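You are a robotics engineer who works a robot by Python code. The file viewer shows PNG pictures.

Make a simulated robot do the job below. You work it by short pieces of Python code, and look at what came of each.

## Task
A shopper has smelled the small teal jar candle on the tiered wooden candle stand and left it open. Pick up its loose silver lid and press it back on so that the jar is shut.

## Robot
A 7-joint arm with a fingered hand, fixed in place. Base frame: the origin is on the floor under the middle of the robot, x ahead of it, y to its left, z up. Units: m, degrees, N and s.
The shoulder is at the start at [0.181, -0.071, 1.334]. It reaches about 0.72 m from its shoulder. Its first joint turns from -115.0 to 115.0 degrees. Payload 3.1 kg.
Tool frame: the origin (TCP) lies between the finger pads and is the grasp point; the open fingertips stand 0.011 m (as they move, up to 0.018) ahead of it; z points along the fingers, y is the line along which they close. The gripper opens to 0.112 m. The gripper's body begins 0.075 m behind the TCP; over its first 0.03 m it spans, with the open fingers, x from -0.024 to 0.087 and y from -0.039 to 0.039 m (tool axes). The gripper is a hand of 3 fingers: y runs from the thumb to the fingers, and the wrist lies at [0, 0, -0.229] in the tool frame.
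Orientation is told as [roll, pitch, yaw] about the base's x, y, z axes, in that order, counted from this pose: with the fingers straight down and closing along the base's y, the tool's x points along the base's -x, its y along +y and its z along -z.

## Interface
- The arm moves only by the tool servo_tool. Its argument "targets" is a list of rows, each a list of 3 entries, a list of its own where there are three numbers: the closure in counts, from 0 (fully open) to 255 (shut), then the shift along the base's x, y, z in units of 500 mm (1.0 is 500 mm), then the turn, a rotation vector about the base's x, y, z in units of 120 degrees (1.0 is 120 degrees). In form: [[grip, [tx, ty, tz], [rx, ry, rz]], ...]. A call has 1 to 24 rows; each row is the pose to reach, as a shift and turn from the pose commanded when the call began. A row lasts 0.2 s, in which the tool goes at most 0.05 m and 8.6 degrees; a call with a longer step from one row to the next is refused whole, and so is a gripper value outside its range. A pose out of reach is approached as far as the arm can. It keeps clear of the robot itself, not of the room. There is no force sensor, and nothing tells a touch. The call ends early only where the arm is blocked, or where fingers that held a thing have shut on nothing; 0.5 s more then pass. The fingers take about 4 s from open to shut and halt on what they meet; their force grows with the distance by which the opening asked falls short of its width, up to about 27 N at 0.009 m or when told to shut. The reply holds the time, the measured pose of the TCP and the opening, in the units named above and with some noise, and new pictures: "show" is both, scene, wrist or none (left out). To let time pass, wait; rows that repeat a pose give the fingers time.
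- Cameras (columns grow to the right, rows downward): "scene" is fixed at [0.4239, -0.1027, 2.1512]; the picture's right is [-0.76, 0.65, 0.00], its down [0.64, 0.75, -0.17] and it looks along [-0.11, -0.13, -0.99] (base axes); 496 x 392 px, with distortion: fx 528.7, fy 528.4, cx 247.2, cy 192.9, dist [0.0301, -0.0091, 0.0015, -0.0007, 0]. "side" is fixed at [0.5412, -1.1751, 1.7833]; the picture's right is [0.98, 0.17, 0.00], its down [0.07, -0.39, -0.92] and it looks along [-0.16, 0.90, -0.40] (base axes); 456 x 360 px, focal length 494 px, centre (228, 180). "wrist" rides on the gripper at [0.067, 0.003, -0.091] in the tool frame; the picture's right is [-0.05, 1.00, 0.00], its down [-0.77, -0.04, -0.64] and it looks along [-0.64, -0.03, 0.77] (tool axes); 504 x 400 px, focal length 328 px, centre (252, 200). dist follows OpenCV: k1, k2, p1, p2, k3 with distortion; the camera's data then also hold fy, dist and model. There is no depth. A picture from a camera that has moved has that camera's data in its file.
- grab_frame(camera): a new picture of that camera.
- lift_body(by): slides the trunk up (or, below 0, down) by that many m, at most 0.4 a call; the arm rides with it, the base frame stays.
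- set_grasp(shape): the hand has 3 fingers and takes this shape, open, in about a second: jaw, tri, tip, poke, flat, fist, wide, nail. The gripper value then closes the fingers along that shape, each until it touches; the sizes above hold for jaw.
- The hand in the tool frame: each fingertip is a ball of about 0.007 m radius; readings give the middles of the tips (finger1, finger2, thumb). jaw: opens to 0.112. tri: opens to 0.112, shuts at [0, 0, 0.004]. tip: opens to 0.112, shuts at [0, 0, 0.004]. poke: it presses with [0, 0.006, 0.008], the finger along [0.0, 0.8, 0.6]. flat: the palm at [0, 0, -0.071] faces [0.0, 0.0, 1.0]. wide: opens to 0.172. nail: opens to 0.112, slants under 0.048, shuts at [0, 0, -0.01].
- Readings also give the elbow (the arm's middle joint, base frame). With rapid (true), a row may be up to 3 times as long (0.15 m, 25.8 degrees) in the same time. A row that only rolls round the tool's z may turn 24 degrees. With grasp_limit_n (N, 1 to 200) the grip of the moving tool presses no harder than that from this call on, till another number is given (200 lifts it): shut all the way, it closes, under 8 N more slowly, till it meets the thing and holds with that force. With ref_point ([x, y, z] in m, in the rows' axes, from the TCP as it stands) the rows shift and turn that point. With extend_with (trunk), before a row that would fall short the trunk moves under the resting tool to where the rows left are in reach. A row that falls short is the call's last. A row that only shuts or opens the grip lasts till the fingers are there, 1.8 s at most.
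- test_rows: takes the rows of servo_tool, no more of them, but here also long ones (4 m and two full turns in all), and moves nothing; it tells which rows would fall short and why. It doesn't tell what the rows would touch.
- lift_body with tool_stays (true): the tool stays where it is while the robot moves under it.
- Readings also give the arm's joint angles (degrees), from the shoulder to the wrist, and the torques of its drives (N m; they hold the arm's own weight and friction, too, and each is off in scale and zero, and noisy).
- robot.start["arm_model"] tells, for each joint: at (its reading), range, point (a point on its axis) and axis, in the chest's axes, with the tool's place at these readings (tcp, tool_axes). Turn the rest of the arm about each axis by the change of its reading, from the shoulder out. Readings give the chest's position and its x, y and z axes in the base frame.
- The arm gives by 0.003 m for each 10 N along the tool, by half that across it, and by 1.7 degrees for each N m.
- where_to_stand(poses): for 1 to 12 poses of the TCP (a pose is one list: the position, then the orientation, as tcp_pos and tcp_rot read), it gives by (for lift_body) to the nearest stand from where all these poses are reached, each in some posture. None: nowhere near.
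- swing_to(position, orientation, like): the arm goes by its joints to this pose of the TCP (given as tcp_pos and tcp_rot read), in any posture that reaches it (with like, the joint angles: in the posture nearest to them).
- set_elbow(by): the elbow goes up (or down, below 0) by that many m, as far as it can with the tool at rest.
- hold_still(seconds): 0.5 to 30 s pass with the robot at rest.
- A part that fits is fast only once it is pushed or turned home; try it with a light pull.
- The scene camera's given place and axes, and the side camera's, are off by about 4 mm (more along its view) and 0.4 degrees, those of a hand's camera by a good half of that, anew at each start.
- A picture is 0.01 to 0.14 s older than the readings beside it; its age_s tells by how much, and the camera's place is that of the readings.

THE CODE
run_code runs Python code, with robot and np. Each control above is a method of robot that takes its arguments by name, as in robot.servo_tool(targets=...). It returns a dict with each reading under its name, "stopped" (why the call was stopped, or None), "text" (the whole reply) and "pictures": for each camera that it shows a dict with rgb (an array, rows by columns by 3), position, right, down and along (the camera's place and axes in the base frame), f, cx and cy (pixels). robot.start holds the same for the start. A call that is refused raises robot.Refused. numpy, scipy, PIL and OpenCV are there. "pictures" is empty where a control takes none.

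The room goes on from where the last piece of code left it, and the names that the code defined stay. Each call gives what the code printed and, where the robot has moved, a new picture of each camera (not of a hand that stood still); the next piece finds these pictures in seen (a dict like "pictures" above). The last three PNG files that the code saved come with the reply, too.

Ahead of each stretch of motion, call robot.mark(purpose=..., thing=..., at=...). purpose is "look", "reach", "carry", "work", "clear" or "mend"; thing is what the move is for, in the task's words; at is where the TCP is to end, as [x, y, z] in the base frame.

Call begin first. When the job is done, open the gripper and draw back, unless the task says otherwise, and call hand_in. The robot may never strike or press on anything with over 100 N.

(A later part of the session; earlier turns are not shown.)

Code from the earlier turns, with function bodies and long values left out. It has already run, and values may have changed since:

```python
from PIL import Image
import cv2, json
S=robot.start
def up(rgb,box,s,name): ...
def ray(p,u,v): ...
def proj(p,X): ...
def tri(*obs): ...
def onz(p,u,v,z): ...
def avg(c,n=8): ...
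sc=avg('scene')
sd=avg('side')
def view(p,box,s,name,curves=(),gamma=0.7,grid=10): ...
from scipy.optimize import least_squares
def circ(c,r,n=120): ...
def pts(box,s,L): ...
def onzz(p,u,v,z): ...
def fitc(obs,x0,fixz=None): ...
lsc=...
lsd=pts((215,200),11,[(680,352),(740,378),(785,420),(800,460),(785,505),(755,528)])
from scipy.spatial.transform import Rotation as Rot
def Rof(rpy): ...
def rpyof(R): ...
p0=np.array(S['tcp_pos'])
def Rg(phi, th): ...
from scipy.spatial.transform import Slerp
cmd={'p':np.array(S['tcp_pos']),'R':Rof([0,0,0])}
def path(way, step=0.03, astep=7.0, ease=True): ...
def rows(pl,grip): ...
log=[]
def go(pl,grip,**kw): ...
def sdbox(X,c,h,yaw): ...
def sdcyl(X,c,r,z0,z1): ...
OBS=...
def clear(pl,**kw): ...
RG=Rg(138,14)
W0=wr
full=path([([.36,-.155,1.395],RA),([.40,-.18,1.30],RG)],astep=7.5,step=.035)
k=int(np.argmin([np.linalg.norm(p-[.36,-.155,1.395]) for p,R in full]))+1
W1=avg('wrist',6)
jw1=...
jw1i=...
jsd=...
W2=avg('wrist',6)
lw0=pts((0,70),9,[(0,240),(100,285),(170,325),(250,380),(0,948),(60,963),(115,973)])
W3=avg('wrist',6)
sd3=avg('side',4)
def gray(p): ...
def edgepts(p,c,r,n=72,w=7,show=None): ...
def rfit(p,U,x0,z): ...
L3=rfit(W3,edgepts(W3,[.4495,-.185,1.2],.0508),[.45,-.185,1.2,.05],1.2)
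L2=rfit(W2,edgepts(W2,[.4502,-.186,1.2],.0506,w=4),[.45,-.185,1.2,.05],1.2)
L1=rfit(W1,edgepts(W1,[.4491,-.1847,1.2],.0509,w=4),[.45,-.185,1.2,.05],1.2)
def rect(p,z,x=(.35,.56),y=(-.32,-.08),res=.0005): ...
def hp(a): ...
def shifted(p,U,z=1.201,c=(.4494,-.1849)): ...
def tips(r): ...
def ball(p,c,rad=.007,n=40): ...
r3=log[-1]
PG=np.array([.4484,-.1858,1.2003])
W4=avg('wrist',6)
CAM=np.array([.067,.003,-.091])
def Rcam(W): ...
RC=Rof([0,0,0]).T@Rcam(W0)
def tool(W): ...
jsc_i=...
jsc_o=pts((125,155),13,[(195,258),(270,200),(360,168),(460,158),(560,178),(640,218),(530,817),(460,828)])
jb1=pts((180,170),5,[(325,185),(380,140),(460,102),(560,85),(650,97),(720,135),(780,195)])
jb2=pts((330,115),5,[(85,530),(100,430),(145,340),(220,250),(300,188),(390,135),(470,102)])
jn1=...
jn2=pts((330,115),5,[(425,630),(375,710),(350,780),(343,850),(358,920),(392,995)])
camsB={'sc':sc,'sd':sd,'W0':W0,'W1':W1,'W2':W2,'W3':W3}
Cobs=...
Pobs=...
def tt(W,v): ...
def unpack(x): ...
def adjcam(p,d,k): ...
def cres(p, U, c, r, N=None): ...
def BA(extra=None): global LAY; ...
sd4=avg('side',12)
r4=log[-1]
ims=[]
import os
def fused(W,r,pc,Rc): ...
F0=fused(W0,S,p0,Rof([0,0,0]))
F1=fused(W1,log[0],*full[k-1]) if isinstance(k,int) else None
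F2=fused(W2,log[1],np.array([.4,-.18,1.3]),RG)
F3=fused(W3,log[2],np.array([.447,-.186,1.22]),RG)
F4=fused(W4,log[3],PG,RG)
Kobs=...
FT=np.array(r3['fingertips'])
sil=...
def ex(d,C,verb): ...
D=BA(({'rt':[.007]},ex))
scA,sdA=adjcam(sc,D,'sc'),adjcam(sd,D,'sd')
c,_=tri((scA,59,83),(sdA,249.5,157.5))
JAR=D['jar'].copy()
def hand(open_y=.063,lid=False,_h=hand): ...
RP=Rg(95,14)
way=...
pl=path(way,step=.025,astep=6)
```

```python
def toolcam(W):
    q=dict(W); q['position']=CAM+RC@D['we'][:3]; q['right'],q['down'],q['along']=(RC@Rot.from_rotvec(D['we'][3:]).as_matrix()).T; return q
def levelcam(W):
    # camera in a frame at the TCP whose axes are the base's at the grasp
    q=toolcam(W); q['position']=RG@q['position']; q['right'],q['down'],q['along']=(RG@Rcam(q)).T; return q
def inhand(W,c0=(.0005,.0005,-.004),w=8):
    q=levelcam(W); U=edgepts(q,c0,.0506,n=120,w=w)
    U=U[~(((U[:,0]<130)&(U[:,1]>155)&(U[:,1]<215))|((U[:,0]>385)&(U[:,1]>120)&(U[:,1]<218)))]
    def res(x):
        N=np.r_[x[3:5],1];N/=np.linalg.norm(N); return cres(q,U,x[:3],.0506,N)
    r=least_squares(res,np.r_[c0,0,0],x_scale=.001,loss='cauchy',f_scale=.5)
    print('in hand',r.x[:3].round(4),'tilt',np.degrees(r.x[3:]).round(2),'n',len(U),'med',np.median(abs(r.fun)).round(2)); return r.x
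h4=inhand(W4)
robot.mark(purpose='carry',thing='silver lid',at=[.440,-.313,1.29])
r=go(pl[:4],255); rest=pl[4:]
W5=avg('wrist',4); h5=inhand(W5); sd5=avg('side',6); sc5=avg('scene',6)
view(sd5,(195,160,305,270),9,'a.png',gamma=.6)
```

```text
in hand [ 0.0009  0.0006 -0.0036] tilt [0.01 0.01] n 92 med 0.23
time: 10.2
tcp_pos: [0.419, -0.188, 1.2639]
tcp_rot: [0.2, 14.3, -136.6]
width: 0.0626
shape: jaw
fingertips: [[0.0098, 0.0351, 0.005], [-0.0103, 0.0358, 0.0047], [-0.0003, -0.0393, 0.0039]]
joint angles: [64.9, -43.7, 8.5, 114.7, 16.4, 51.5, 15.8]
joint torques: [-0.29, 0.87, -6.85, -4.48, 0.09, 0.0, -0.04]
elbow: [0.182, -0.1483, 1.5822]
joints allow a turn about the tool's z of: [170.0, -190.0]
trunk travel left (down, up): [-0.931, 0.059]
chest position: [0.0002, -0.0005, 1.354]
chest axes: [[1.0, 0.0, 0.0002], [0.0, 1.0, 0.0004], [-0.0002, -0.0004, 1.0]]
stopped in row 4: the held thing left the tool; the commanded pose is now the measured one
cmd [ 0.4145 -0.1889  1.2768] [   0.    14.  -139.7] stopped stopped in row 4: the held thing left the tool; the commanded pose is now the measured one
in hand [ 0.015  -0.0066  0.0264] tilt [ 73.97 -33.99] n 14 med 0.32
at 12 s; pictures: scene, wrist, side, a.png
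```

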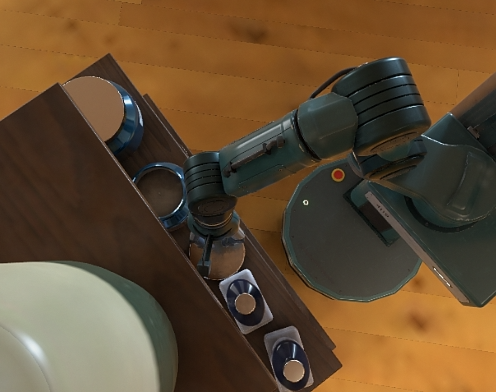

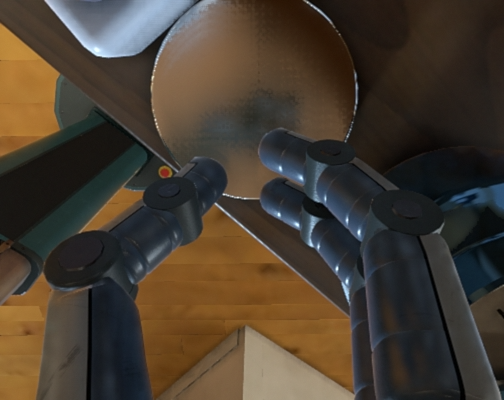

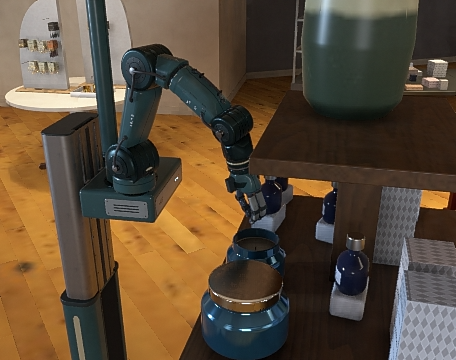

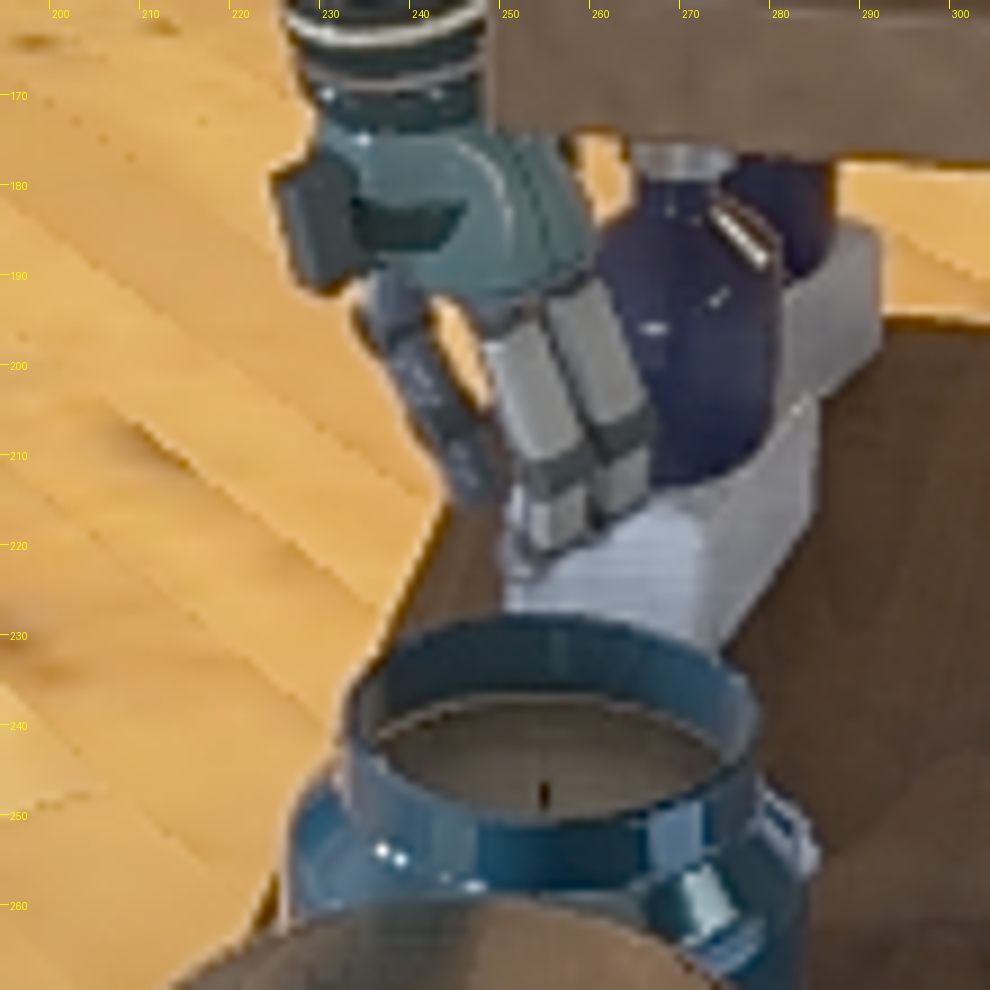

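```python
r5=log[-1]; pp,RR=tool(W5); print(pp,rpyof(RR))
cmd['p']=(pp+np.array(r5['tcp_pos']))/2; cmd['R']=Rot.from_matrix([RR,Rof(r5['tcp_rot'])]).mean().as_matrix()
F5=adjcam(fused(W5,r5,cmd['p'],cmd['R']),D,'Wx')
U=pts((0,0),1,[(151.5,95),(157,55),(175,23),(200,1),(310,3),(335,27),(352,60),(357.5,95),(353,125),(160,140),(175,166),(240,198),(255,199)])
q,_=fitc([(F5,U)],[.43,-.185,1.197,.05],1.197); print(q)
L5=rfit(F5,edgepts(F5,[q[0],q[1],1.197],q[3],w=4),q,1.197); q,e=fitc([(F5,L5)],[.43,-.185,1.197,.05],1.197); print(q,e,len(L5))
LID=q[:2].copy()
view(F5,(0,0,504,400),2,'a.png',[(circ([*LID,1.197],.0506),'red'),(circ([*JAR,1.1956],.0588),'lime'),(circ([*JAR,1.2753],.0463),'lime')],grid=50)
a=np.hstack([sc['rgb'][140:392,110:350],sc5['rgb'][140:392,110:350],np.clip(4*abs(sc['rgb'].astype(int)-sc5['rgb'])[140:392,110:350],0,255).astype(np.uint8)])
up(a,(0,0,a.shape[1],a.shape[0]),2,'b.png')
```

```text
[ 0.42003552 -0.18954727  1.26168547] [   0.18966849   14.13324679 -136.49463184]
[ 0.4299 -0.1786  1.1995  0.0505]
[ 0.4309 -0.1785 -0.0894  0.0506] 0.31 50
at 12 s; pictures: a.png, b.png
```

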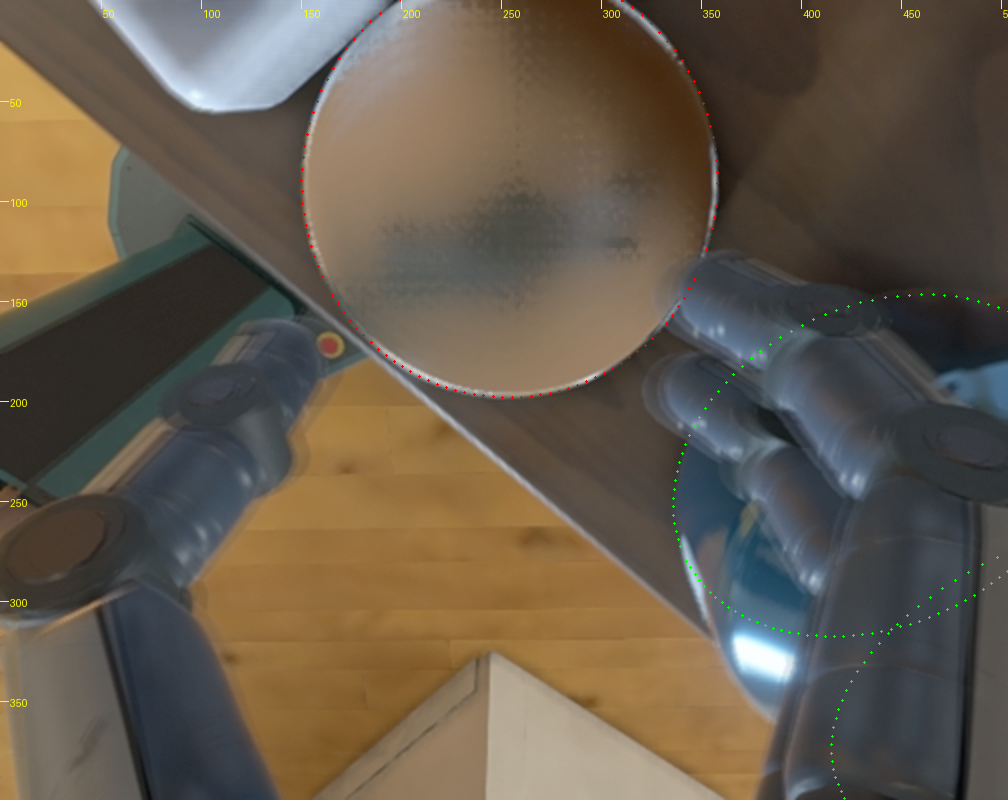

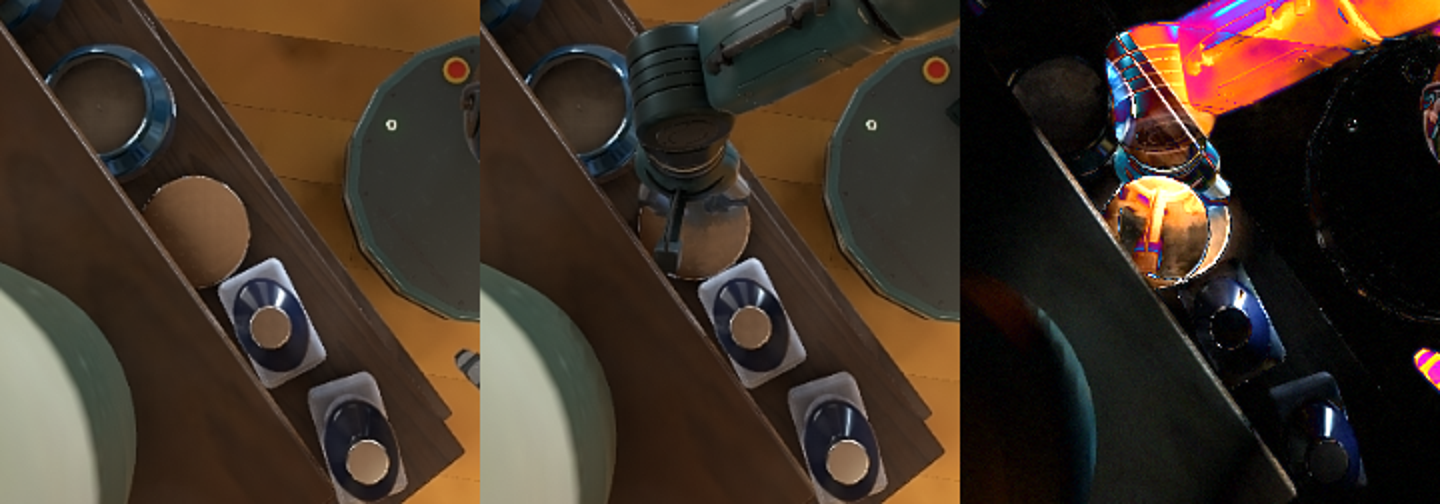

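```python
def freefit(p,U,c0):
    def res(x):
        N=np.r_[x[3:5],1];N/=np.linalg.norm(N); return cres(p,U,x[:3],.0506,N)
    r=least_squares(res,np.r_[c0,0,0],x_scale=.001,loss='cauchy',f_scale=.5); return r.x[:3].round(4),np.degrees(r.x[3:]).round(2)
print(freefit(F5,L5,[*LID,1.197]))
A1,A2,A3,A0=[adjcam(camsB[k_],D,k_) for k_ in('W1','W2','W3','W0')]; A4=adjcam(F4,D,'Wx')
for nm,(x,y),prs in (('front',((.372,.392),(-.24,-.205)),((A1,A3,'13'),(A1,A2,'12'),(A1,A4,'14'),(A1,F5,'15'))),('mid',((.40,.47),(-.256,-.246)),((A1,A3,'13'),(A1,A2,'12'),(A1,A4,'14'),(A1,F5,'15'))),('back',((.508,.53),(-.225,-.19)),((A1,A3,'13'),(A1,A4,'14')))):
    for pa,pb,n in prs:
        zs=np.arange(1.172,1.196,.0005); s=[np.corrcoef(hp(rect(pa,z,x,y,.0004)).ravel(),hp(rect(pb,z,x,y,.0004)).ravel())[0,1] for z in zs]
        print(nm,n,zs[np.argmax(s)].round(4),np.max(s).round(2))
RG=Rg(135,13)
PG=np.r_[LID+.0011*np.array([-.707,-.707]),1.1955]
clear(path([(PG+[-.002,-.002,.025],RG),(PG,RG)],step=.012))
for ph in(95,88): clear([(np.array([*JAR,1.305]),Rg(ph,13))],open_y=.055)
print(robot.test_rows(targets=rows([(PG,RG)],0))['text'])
```

```text
(array([ 0.4313, -0.1787,  1.1969]), array([ 1.62, -0.63]))
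front 13 1.184 0.9
front 12 1.1845 0.98
front 14 1.1945 0.59
front 15 1.1825 0.1
mid 13 1.183 0.9
mid 12 1.1835 0.93
mid 14 1.1845 0.62
mid 15 1.1775 0.06
back 13 1.181 0.93
back 14 1.179 0.63
[ 0.421 -0.187  1.257] [   0.   14. -136.] {'tier': 0.033, 'block': 0.032, 'jar': 0.009}
[ 0.424 -0.185  1.246] [   0.   14. -136.] {'tier': 0.03, 'block': 0.025, 'bottle': 0.04, 'jar': 0.009}
[ 0.426 -0.183  1.235] [   0.   13. -136.] {'tier': 0.029, 'block': 0.021, 'bottle': 0.036, 'jar': 0.008}
[ 0.428 -0.182  1.224] [   0.   13. -135.] {'tier': 0.029, 'block': 0.02, 'bottle': 0.03, 'jar': 0.009}
[ 0.429 -0.18   1.213] [   0.   13. -135.] {'tier': 0.033, 'block': 0.018, 'bottle': 0.021, 'jar': 0.011}
[ 0.43  -0.18   1.201] [   0.   13. -135.] {'tier': 0.039, 'block': 0.017, 'bottle': 0.013, 'jar': 0.012}
[ 0.43  -0.179  1.196] [   0.   13. -135.] {'block': 0.016, 'bottle': 0.01, 'jar': 0.012}
[ 0.441 -0.313  1.305] [   0.   13. -175.] {'tier': 0.018, 'jar': 0.017, 'big': 0.033}
[ 0.441 -0.313  1.305] [  0.  13. 178.] {'tier': 0.019, 'jar': 0.017, 'big': 0.034}
every row is in reach
fingertips at the last pose, as now bent (base frame): [[0.442, -0.177, 1.193], [0.428, -0.191, 1.189], [0.42, -0.169, 1.192]]
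at 12 s; pictures: scene, wrist, side
```

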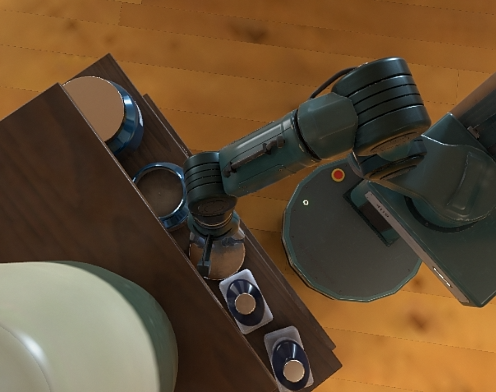

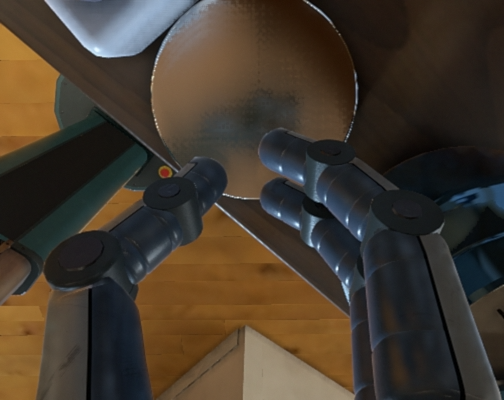

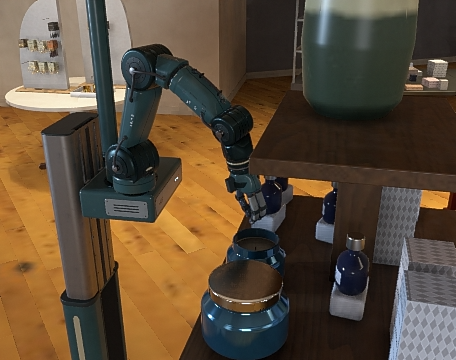

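```python
RG=Rg(136,13)
robot.mark(purpose='mend',thing='silver lid',at=PG.round(4).tolist())
a=cmd['p'].copy(); b=PG+[0,0,.022]; sl=Slerp([0,1],Rot.from_matrix([cmd['R'],RG]))
pl=[(a+(b-a)*np.array([min(1,1.3*t),min(1,1.6*t),t]),sl(t).as_matrix()) for t in np.linspace(0,1,17)[1:]]
r=go(pl,0); r6=r
W6=avg('wrist',4); pp,RR=tool(W6); print(pp,rpyof(RR))
h6=inhand(W6,(.001,.001,-.021),w=10)
view(levelcam(W6),(0,0,504,400),2,'a.png',[(circ(h6[:3],.0506),'red')],grid=50)
```

```text
time: 15.4
tcp_pos: [0.4307, -0.1786, 1.2174]
tcp_rot: [-0.3, 13.1, -134.1]
width: 0.1117
shape: jaw
fingertips: [[0.0105, 0.0631, 0.0038], [-0.0105, 0.0629, 0.0044], [0.0003, -0.0646, 0.0039]]
joint angles: [63.2, -44.4, 15.9, 117.1, 17.7, 43.0, 12.7]
joint torques: [0.11, 0.49, -8.0, -4.17, 0.15, -0.1, -0.08]
elbow: [0.2163, -0.1556, 1.572]
joints allow a turn about the tool's z of: [170.0, -190.0]
trunk travel left (down, up): [-0.931, 0.059]
chest position: [0.0005, -0.0005, 1.3542]
chest axes: [[1.0, 0.0, -0.0008], [0.0, 1.0, 0.0006], [0.0008, -0.0006, 1.0]]
cmd [ 0.4301 -0.1793  1.2175] [   0.   13. -134.] stopped None
[ 0.43023684 -0.17947023  1.21580062] [  -0.26957635   12.96769405 -134.04791682]
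in hand [-0.0001  0.0004 -0.0208] tilt [-0.05  0.62] n 99 med 0.23
at 15 s; pictures: scene, wrist, side, a.png
```

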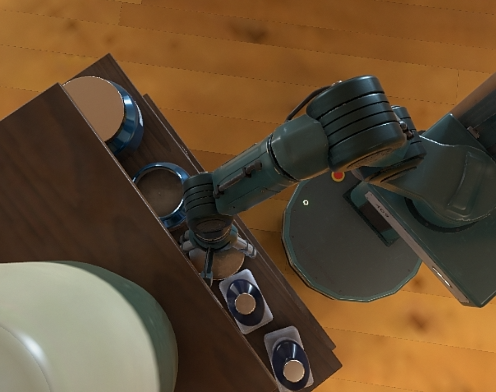

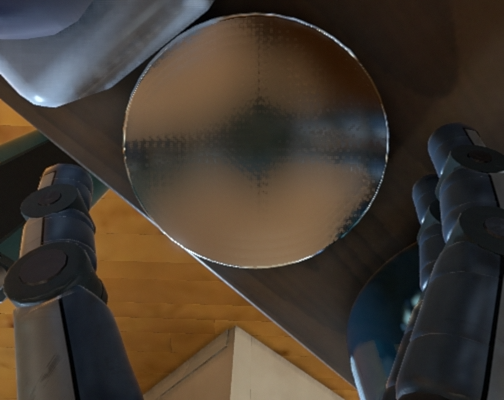

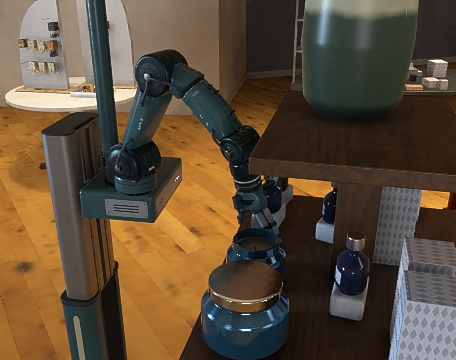

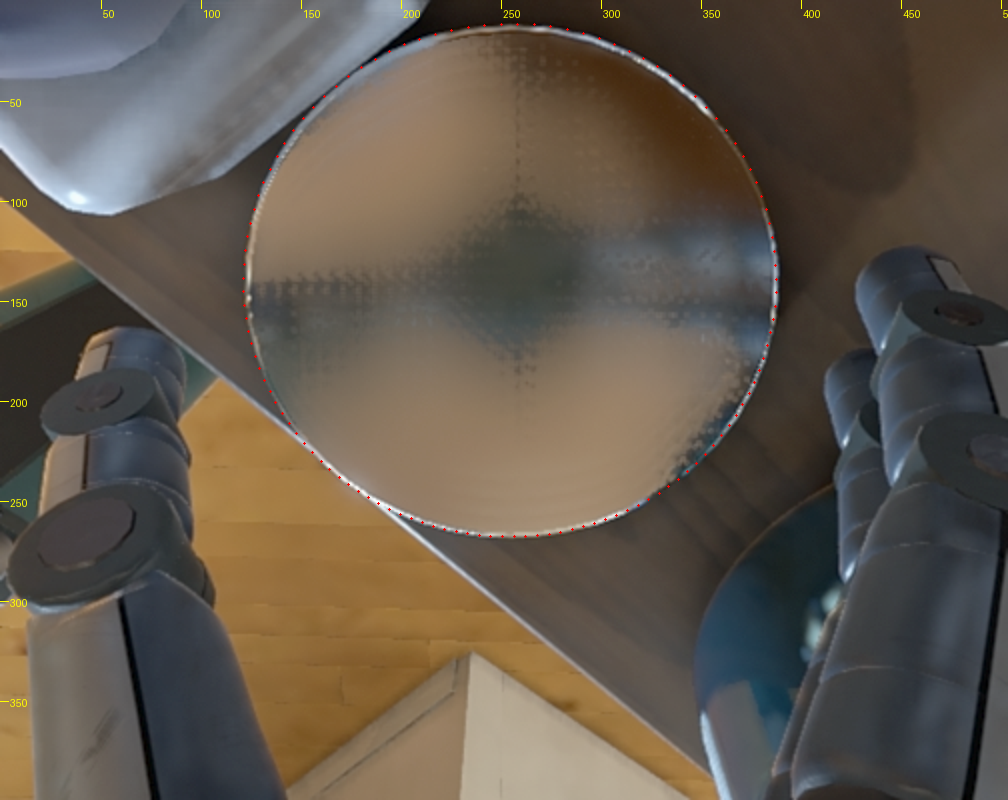

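```python
PG=PG+[-.0003,-.0008,-.0002]
pl=[(PG+[0,0,.012],RG),(PG+[0,0,.004],RG),(PG,RG),(PG,RG),(PG,RG)]
r=go(pl,[0,0,0,0,255],grasp_limit_n=10); r7=r
W7=avg('wrist',4); pp,RR=tool(W7); print(pp,rpyof(RR))
h7=inhand(W7,(.0003,.001,.001),w=10)
view(levelcam(W7),(0,0,504,400),2,'a.png',[(circ(h7[:3],.0506),'red')],grid=50)
def tipview(p,name):
    view(p,(10,120,150,250),5,name,gamma=.45); a=np.array(Image.open(name))
    view(p,(364,110,504,240),5,name,gamma=.45); Image.fromarray(np.hstack([a,np.array(Image.open(name))])).save(name)
tipview(W7,'b.png')
```

```text
time: 18.4
tcp_pos: [0.4314, -0.182, 1.1967]
tcp_rot: [0.5, 13.2, -133.7]
width: 0.0953
shape: jaw
fingertips: [[0.0097, 0.0533, 0.0047], [-0.0099, 0.054, 0.0028], [0.0003, -0.0558, 0.004]]
joint angles: [63.5, -44.9, 18.7, 119.1, 19.2, 37.6, 10.5]
joint torques: [0.08, 0.12, -6.44, -1.36, 0.07, 0.31, 0.05]
elbow: [0.2239, -0.1584, 1.5675]
joints allow a turn about the tool's z of: [180.0, -190.0]
trunk travel left (down, up): [-0.931, 0.059]
chest position: [0.0003, -0.0005, 1.3542]
chest axes: [[1.0, 0.0, -0.0006], [0.0, 1.0, 0.0006], [0.0006, -0.0006, 1.0]]
cmd [ 0.4298 -0.1801  1.1953] [   0.   13. -134.] stopped None
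[ 0.43094323 -0.18172682  1.19549455] [   0.61281129   13.05102498 -133.69939991]
in hand [-0.0003  0.0002  0.    ] tilt [0.37 0.01] n 87 med 0.19
at 18 s; pictures: scene, wrist, side, a.png, b.png
```

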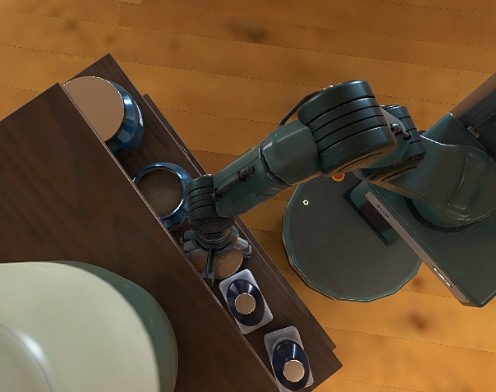

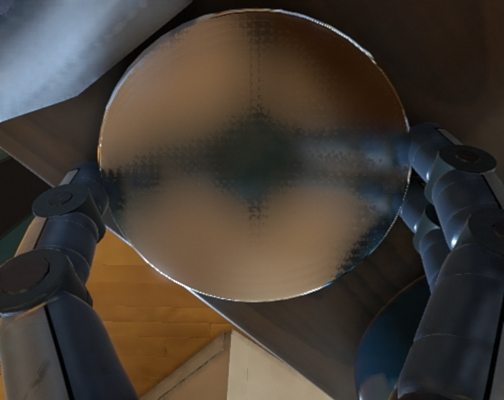

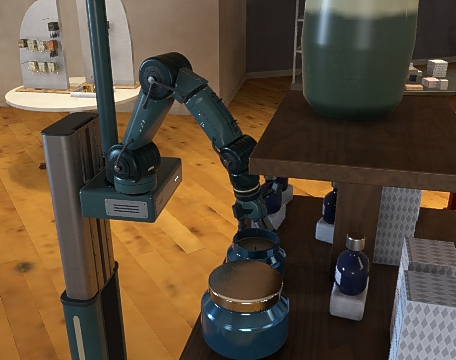

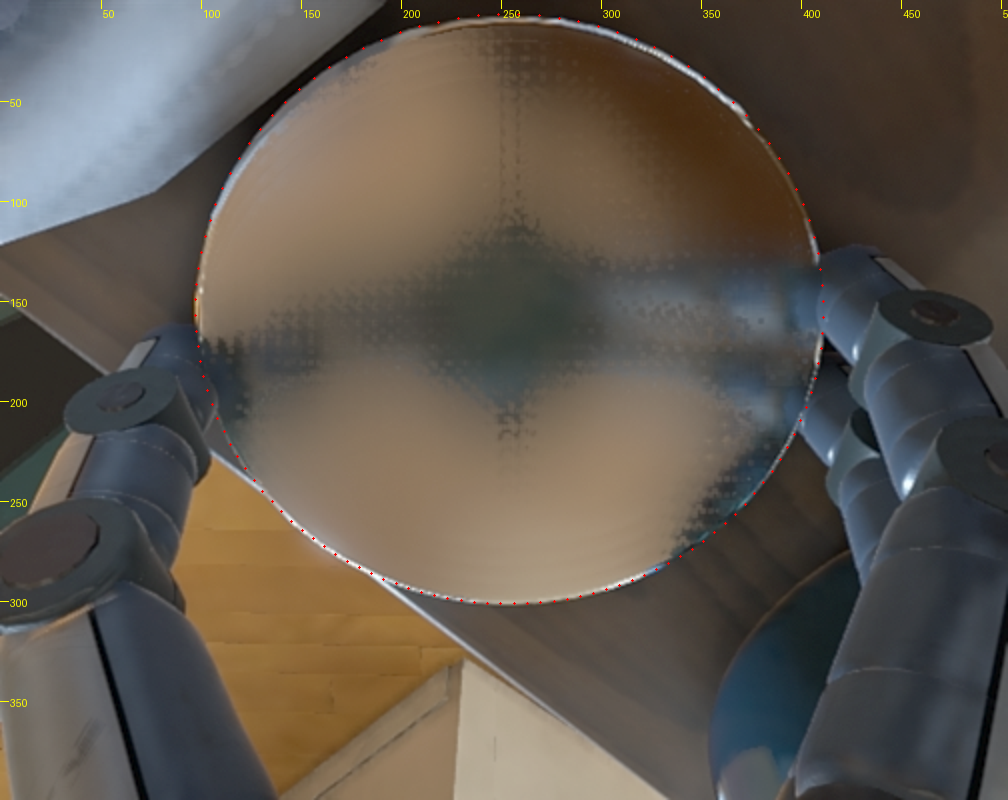

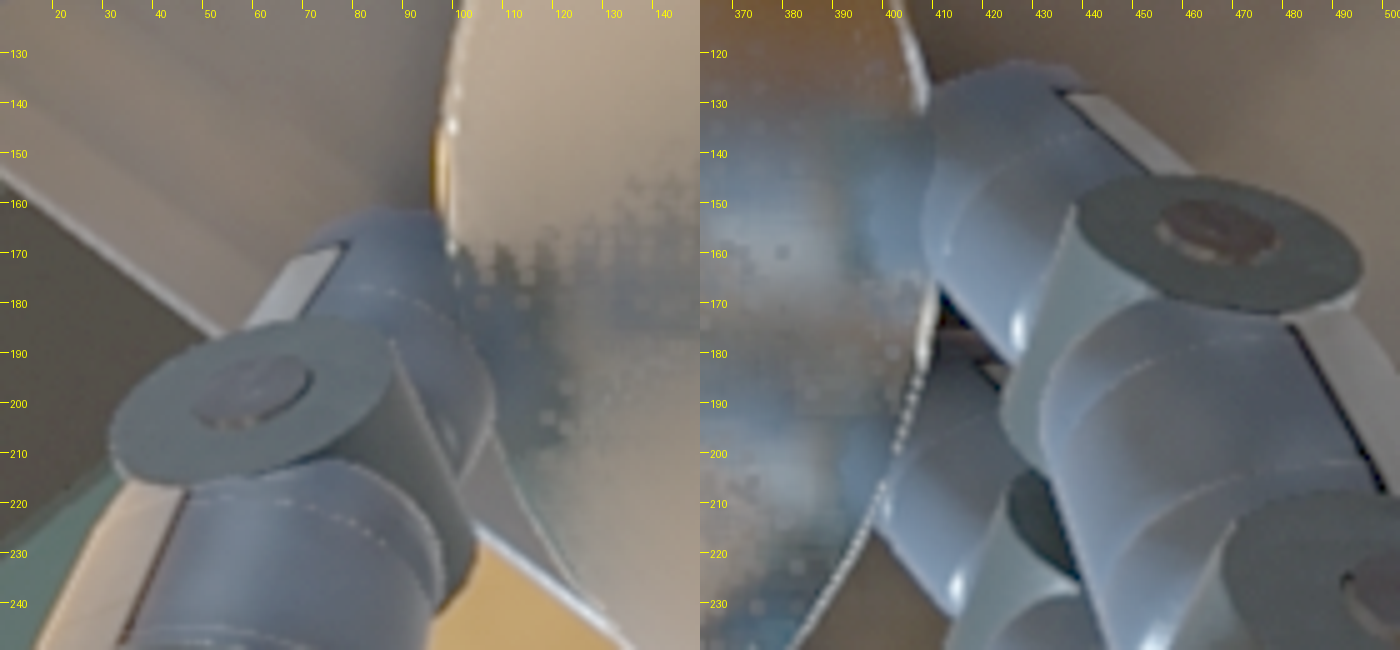

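```python
robot.mark(purpose='carry',thing='silver lid',at=[.441,-.313,1.28])
pl=[(PG+[0,-.001,.003],RG),(PG+[-.0005,-.003,.008],RG),(PG+[-.001,-.005,.014],RG)]
r=go(pl,255); r8=r
for i in range(4):
    W8=robot.grab_frame(camera='wrist')['pictures']['wrist']; h8=inhand(W8,(.0003,.001,.0),w=10)
tipview(W8,'b.png')
```

```text
time: 19.5
tcp_pos: [0.4285, -0.1853, 1.2092]
tcp_rot: [0.0, 13.1, -133.9]
width: 0.0946
shape: jaw
fingertips: [[0.0104, 0.0531, 0.0045], [-0.01, 0.0529, 0.0037], [0.0, -0.0573, 0.0038]]
joint angles: [63.6, -44.0, 17.2, 117.7, 18.4, 41.1, 10.8]
joint torques: [-0.07, 0.75, -8.83, -4.22, 0.03, 0.01, 0.01]
elbow: [0.2186, -0.1595, 1.5681]
joints allow a turn about the tool's z of: [180.0, -190.0]
trunk travel left (down, up): [-0.931, 0.059]
chest position: [0.0004, -0.0005, 1.3541]
chest axes: [[1.0, 0.0, -0.0008], [0.0, 1.0, 0.0006], [0.0008, -0.0006, 1.0]]
cmd [ 0.4288 -0.1851  1.2093] [   0.   13. -134.] stopped None
in hand [-0.0011  0.001   0.    ] tilt [ 0.58 -0.19] n 87 med 0.16
in hand [-0.0011  0.0009  0.    ] tilt [ 0.6 -0.2] n 87 med 0.17
in hand [-0.0011  0.001   0.    ] tilt [ 0.6  -0.19] n 87 med 0.17
in hand [-0.0011  0.001  -0.    ] tilt [ 0.65 -0.15] n 87 med 0.18
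at 19 s; pictures: scene, wrist, side, b.png
```

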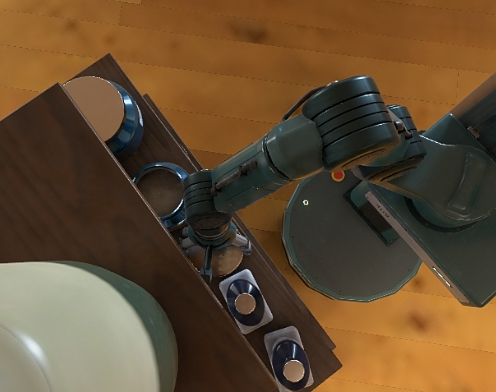

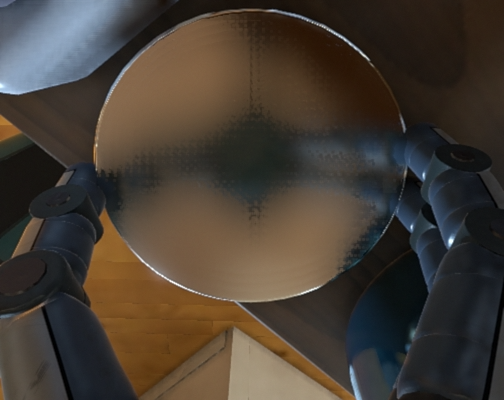

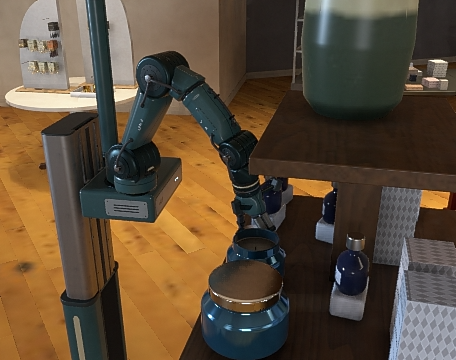

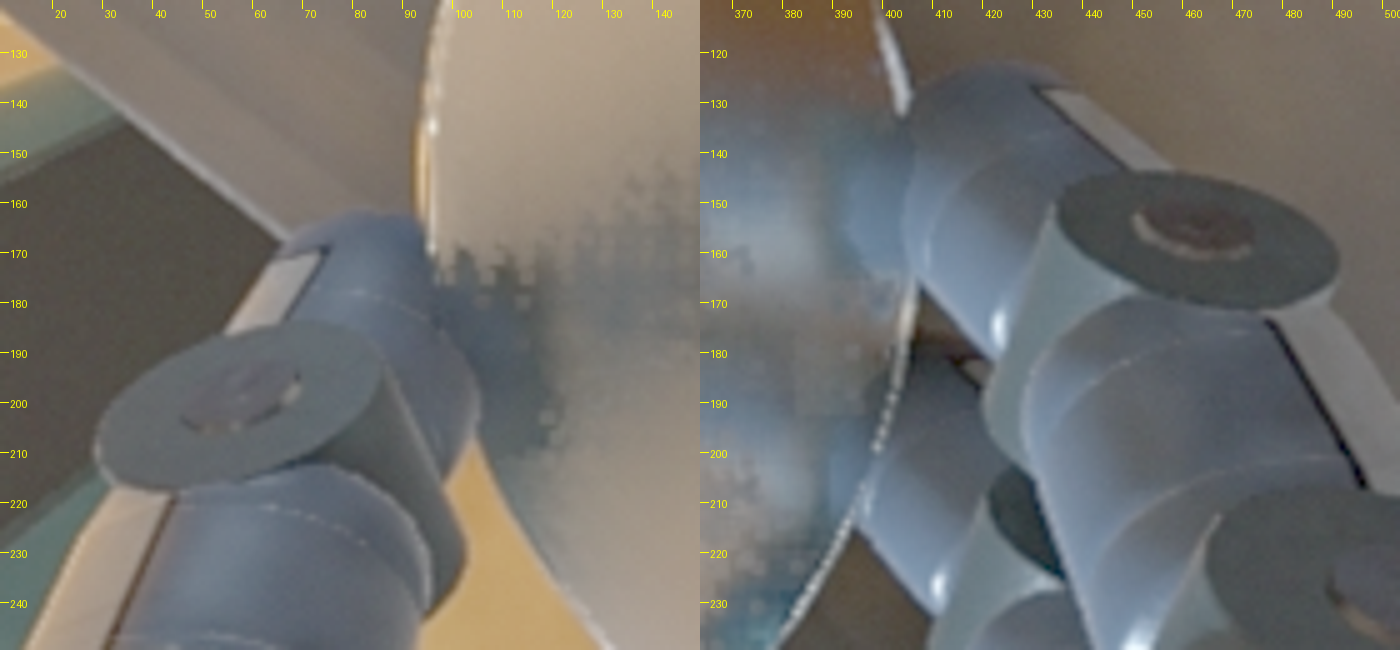

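```python
def lidtool(h):
    N=np.r_[h[3:5],1];N/=np.linalg.norm(N); return RG.T@h[:3],RG.T@N
def level(R,nt,gain=1.):
    n=R@nt; return Rot.from_rotvec(gain*np.cross(n,[0,0,1])).as_matrix()@R
ct,nt=lidtool(h8)
RP=level(Rg(94,13),nt,.7)
PH=np.r_[JAR,1.2753+.0145+.008]-RP@ct
print(PH,rpyof(RP))
way=[([.42,-.186,1.245],RG),([.411,-.192,1.283],Rg(128,13)),([.413,-.23,1.308],Rg(112,13)),(PH+[-.004,.013,.006],Rg(96,13)),(PH,RP)]
pl=path(way,step=.02,astep=5); clear(pl,open_y=.055,lid=True)
H=hand(.055,True); m=min(float((f(p+H[:,:3]@R.T)-H[:,3]).min()) for p,R in pl for f in OBS.values()); assert m>.003,m
r=go(pl,255); r9=r
W9=avg('wrist',6); h9=inhand(W9,h8[:3],w=10); sd9=avg('side',8); sc9=avg('scene',8); pp,RR=tool(W9); print(pp,rpyof(RR))
F9=adjcam(fused(W9,r9,cmd['p'],cmd['R']),D,'Wx')
view(F9,(0,0,504,400),2,'a.png',[(circ([*JAR,1.1956],.0588),'lime'),(circ([*JAR,1.24],.0588),'cyan')],grid=50,gamma=.5)
cv=[(circ([*JAR,PH[2]],.0506),'red'),(circ([*JAR,1.2753],.0463),'lime')]
view(adjcam(sd9,D,'sd'),(215,185,305,275),11,'b.png',cv,gamma=.6)
view(adjcam(sc9,D,'sc'),(110,130,230,250),8,'c.png',cv,gamma=.6)
```

```text
[ 0.44137312 -0.31437647  1.29783147] [   0.41120832   13.23909128 -175.90666189]
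[ 0.426 -0.185  1.219] [   0.   13. -134.] {'tier': 0.032, 'block': 0.007, 'bottle': 0.024, 'jar': 0.011}
[ 0.422 -0.186  1.237] [   0.   13. -134.] {'tier': 0.03, 'block': 0.009, 'bottle': 0.017, 'jar': 0.011}
[ 0.417 -0.187  1.257] [   0.   13. -136.] {'tier': 0.034, 'block': 0.015, 'bottle': 0.019, 'jar': 0.014}
[ 0.412 -0.19   1.276] [  -0.   13. -140.] {'block': 0.031, 'bottle': 0.024, 'jar': 0.017}
[ 0.411 -0.195  1.289] [   0.   13. -145.] {'bottle': 0.029, 'jar': 0.015}
[ 0.411 -0.205  1.299] [   0.   13. -149.] {'bottle': 0.038, 'jar': 0.012}
[ 0.412 -0.219  1.306] [   0.   13. -154.] {'tier': 0.036, 'jar': 0.014}
[ 0.413 -0.233  1.308] [   0.   13. -159.] {'tier': 0.033, 'jar': 0.013}
[ 0.418 -0.25   1.308] [   0.   13. -163.] {'tier': 0.032, 'jar': 0.013}
[ 0.425 -0.269  1.307] [   0.   13. -167.] {'tier': 0.031, 'jar': 0.012}
[ 0.433 -0.288  1.305] [   0.   13. -171.] {'tier': 0.028, 'jar': 0.01}
[ 0.439 -0.306  1.302] [   0.   13. -175.] {'tier': 0.022, 'jar': 0.007, 'big': 0.04}
[ 0.441 -0.314  1.298] [   0.   13. -176.] {'tier': 0.02, 'jar': 0.002, 'big': 0.031}
Traceback (most recent call last):
  File "code27", line 12, in <module>
    H=hand(.055,True); m=min(float((f(p+H[:,:3]@R.T)-H[:,3]).min()) for p,R in pl for f in OBS.values()); assert m>.003,m
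                                                                                                                 ^^^^^^
AssertionError: 0.0024819813156132867
at 19 s; pictures: none, as the robot has not moved
```

```python
r=go(pl,255); r9=r
W9=avg('wrist',6); h9=inhand(W9,h8[:3],w=10); sd9=avg('side',8); sc9=avg('scene',8); pp,RR=tool(W9); print(pp,rpyof(RR))
F9=adjcam(fused(W9,r9,cmd['p'],cmd['R']),D,'Wx')
view(F9,(0,0,504,400),2,'a.png',[(circ([*JAR,1.1956],.0588),'lime'),(circ([*JAR,1.24],.0588),'cyan')],grid=50,gamma=.5)
cv=[(circ([*JAR,PH[2]],.0506),'red'),(circ([*JAR,1.2753],.0463),'lime')]
view(adjcam(sd9,D,'sd'),(215,185,305,275),11,'b.png',cv,gamma=.6)
view(adjcam(sc9,D,'sc'),(110,130,230,250),8,'c.png',cv,gamma=.6)
```

```text
time: 23.2
tcp_pos: [0.4407, -0.3159, 1.2977]
tcp_rot: [0.3, 13.3, -175.9]
width: 0.093
shape: jaw
fingertips: [[0.0104, 0.0531, 0.0045], [-0.0096, 0.0531, 0.0033], [0.0001, -0.0574, 0.0034]]
joint angles: [61.0, -24.2, 16.5, 94.1, 9.8, 59.3, 44.7]
joint torques: [0.04, 0.78, -8.79, -4.93, 0.09, -0.06, -0.08]
elbow: [0.2102, -0.1821, 1.5709]
joints allow a turn about the tool's z of: [140.0, -230.0]
trunk travel left (down, up): [-0.931, 0.059]
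chest position: [0.0004, -0.0008, 1.3542]
chest axes: [[1.0, 0.0, -0.0007], [0.0, 1.0, 0.0008], [0.0007, -0.0008, 1.0]]
cmd [ 0.4414 -0.3144  1.2978] [   0.4   13.2 -175.9] stopped None
in hand [-0.0009  0.0007  0.0002] tilt [ 0.67 -0.23] n 91 med 0.24
[ 0.44076102 -0.31394392  1.29816028] [   0.35396504   13.2363464  -175.76800129]
at 23 s; pictures: scene, wrist, side, a.png, b.png, c.png
```

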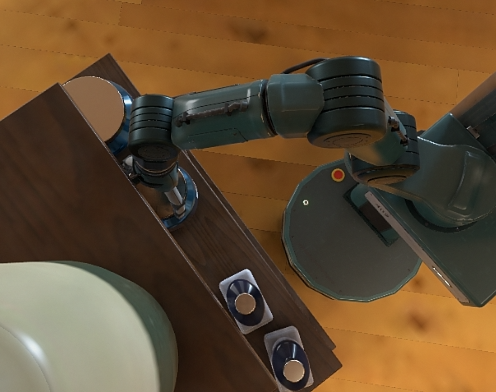

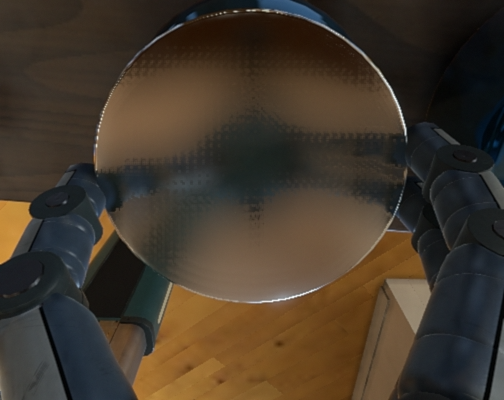

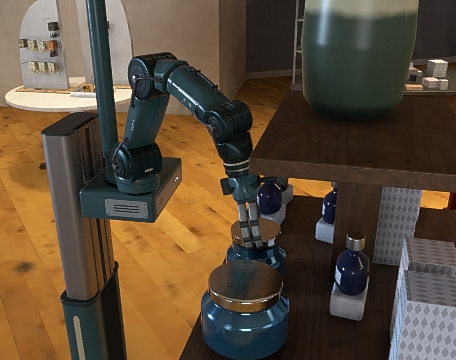

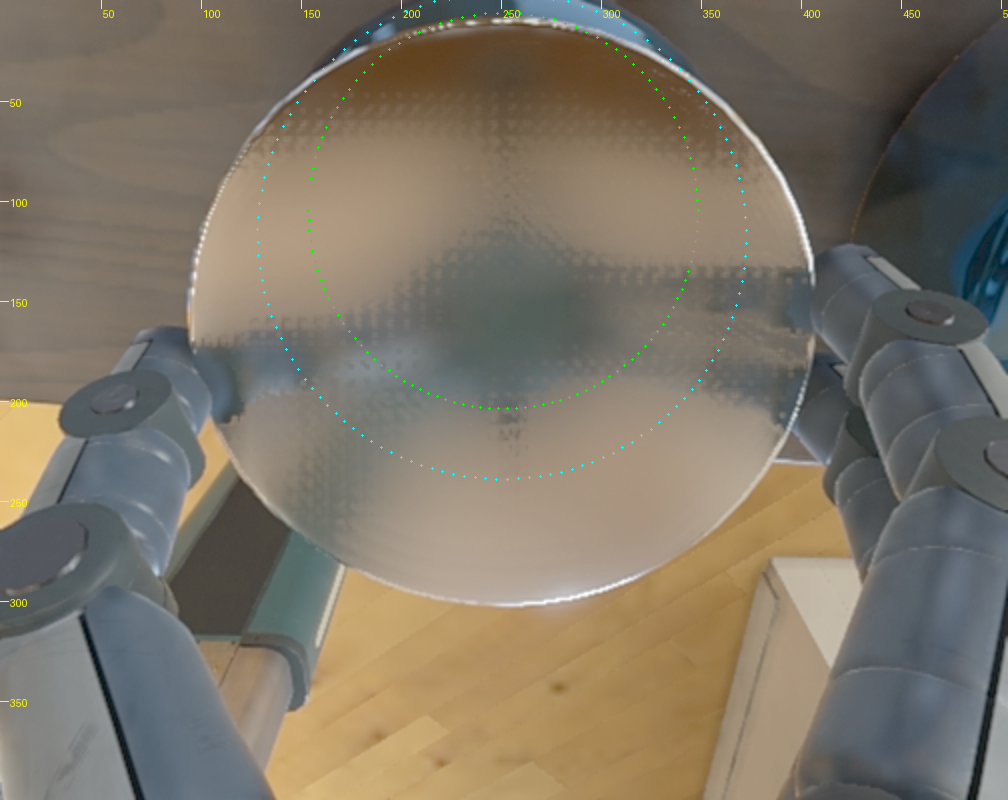

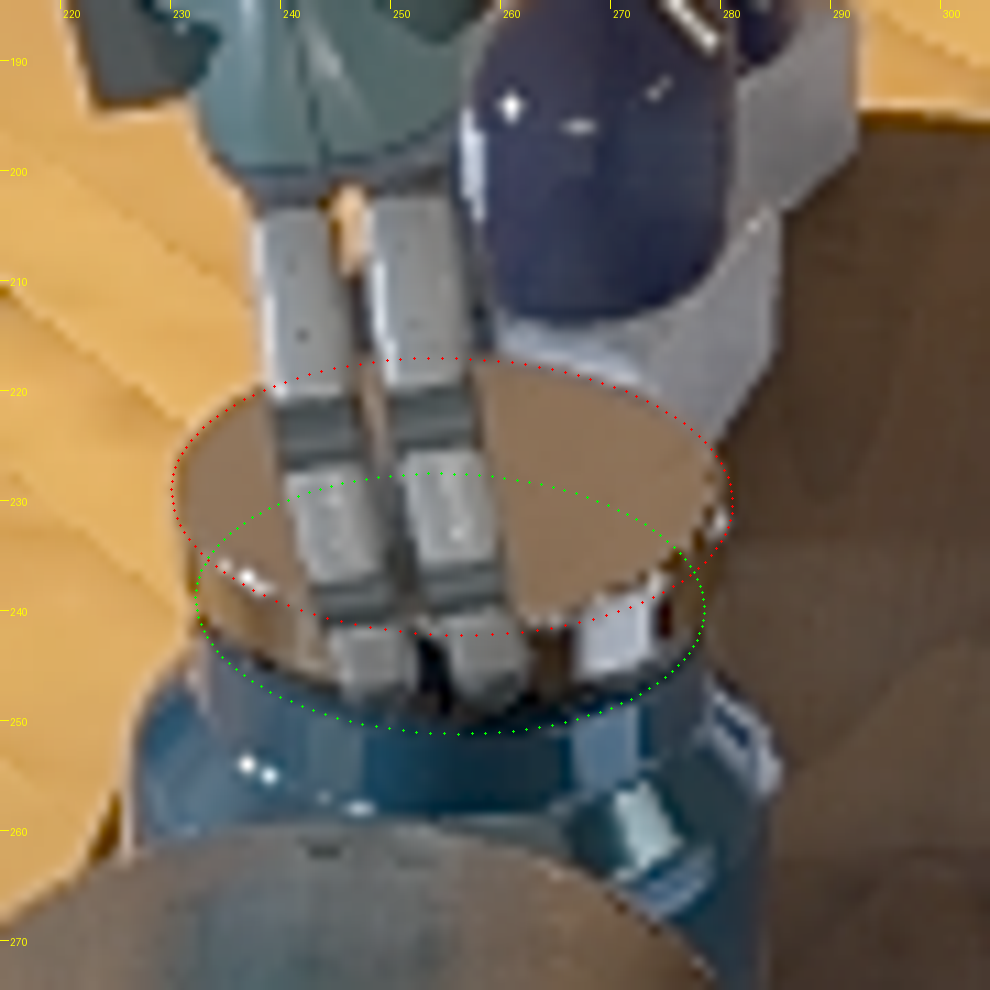

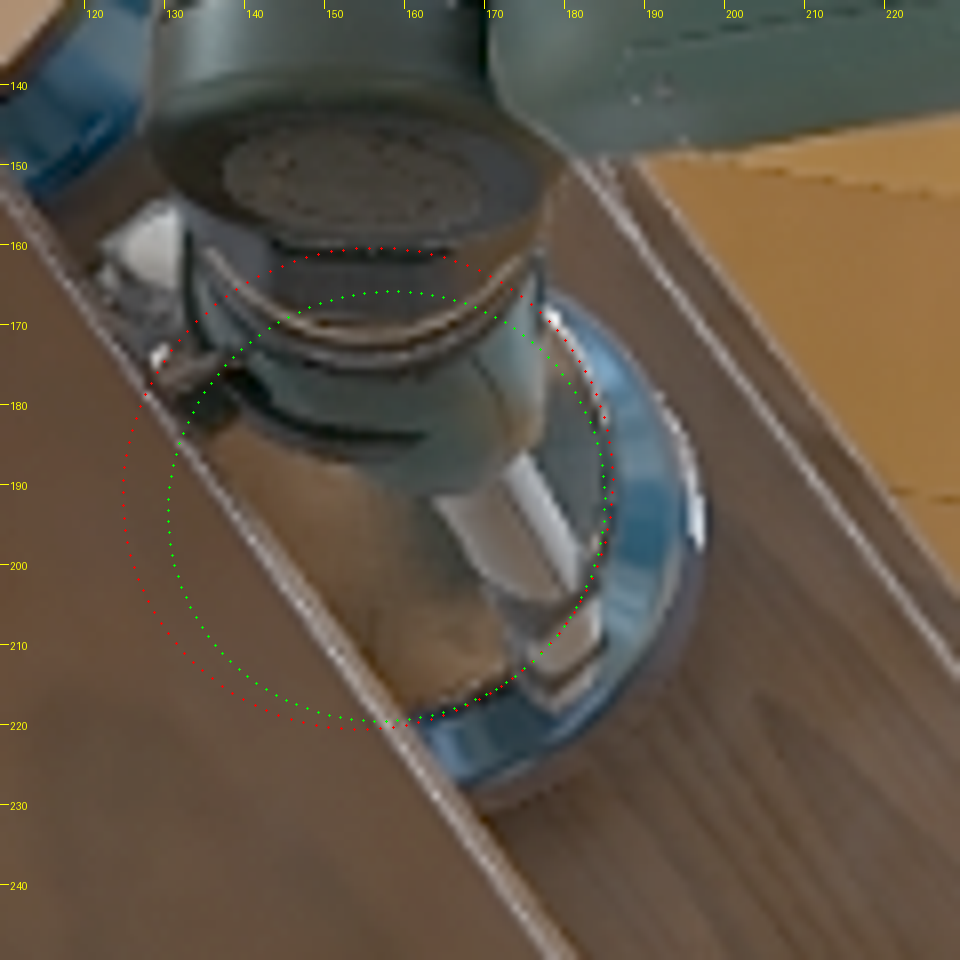

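```python
view(W9,(135,0,375,60),6,'a.png',gamma=.5)
ims=[]
for p in(sc,sc9):
    view(p,(120,155,205,235),9,'b.png',gamma=.6); ims.append(np.array(Image.open('b.png')))
Image.fromarray(np.hstack(ims)).save('b.png')
ims=[]
for p in(sd,sd9):
    view(p,(220,210,290,270),11,'c.png',gamma=.6); ims.append(np.array(Image.open('c.png')))
Image.fromarray(np.hstack(ims)).save('c.png')
```

```text
at 23 s; pictures: a.png, b.png, c.png
```

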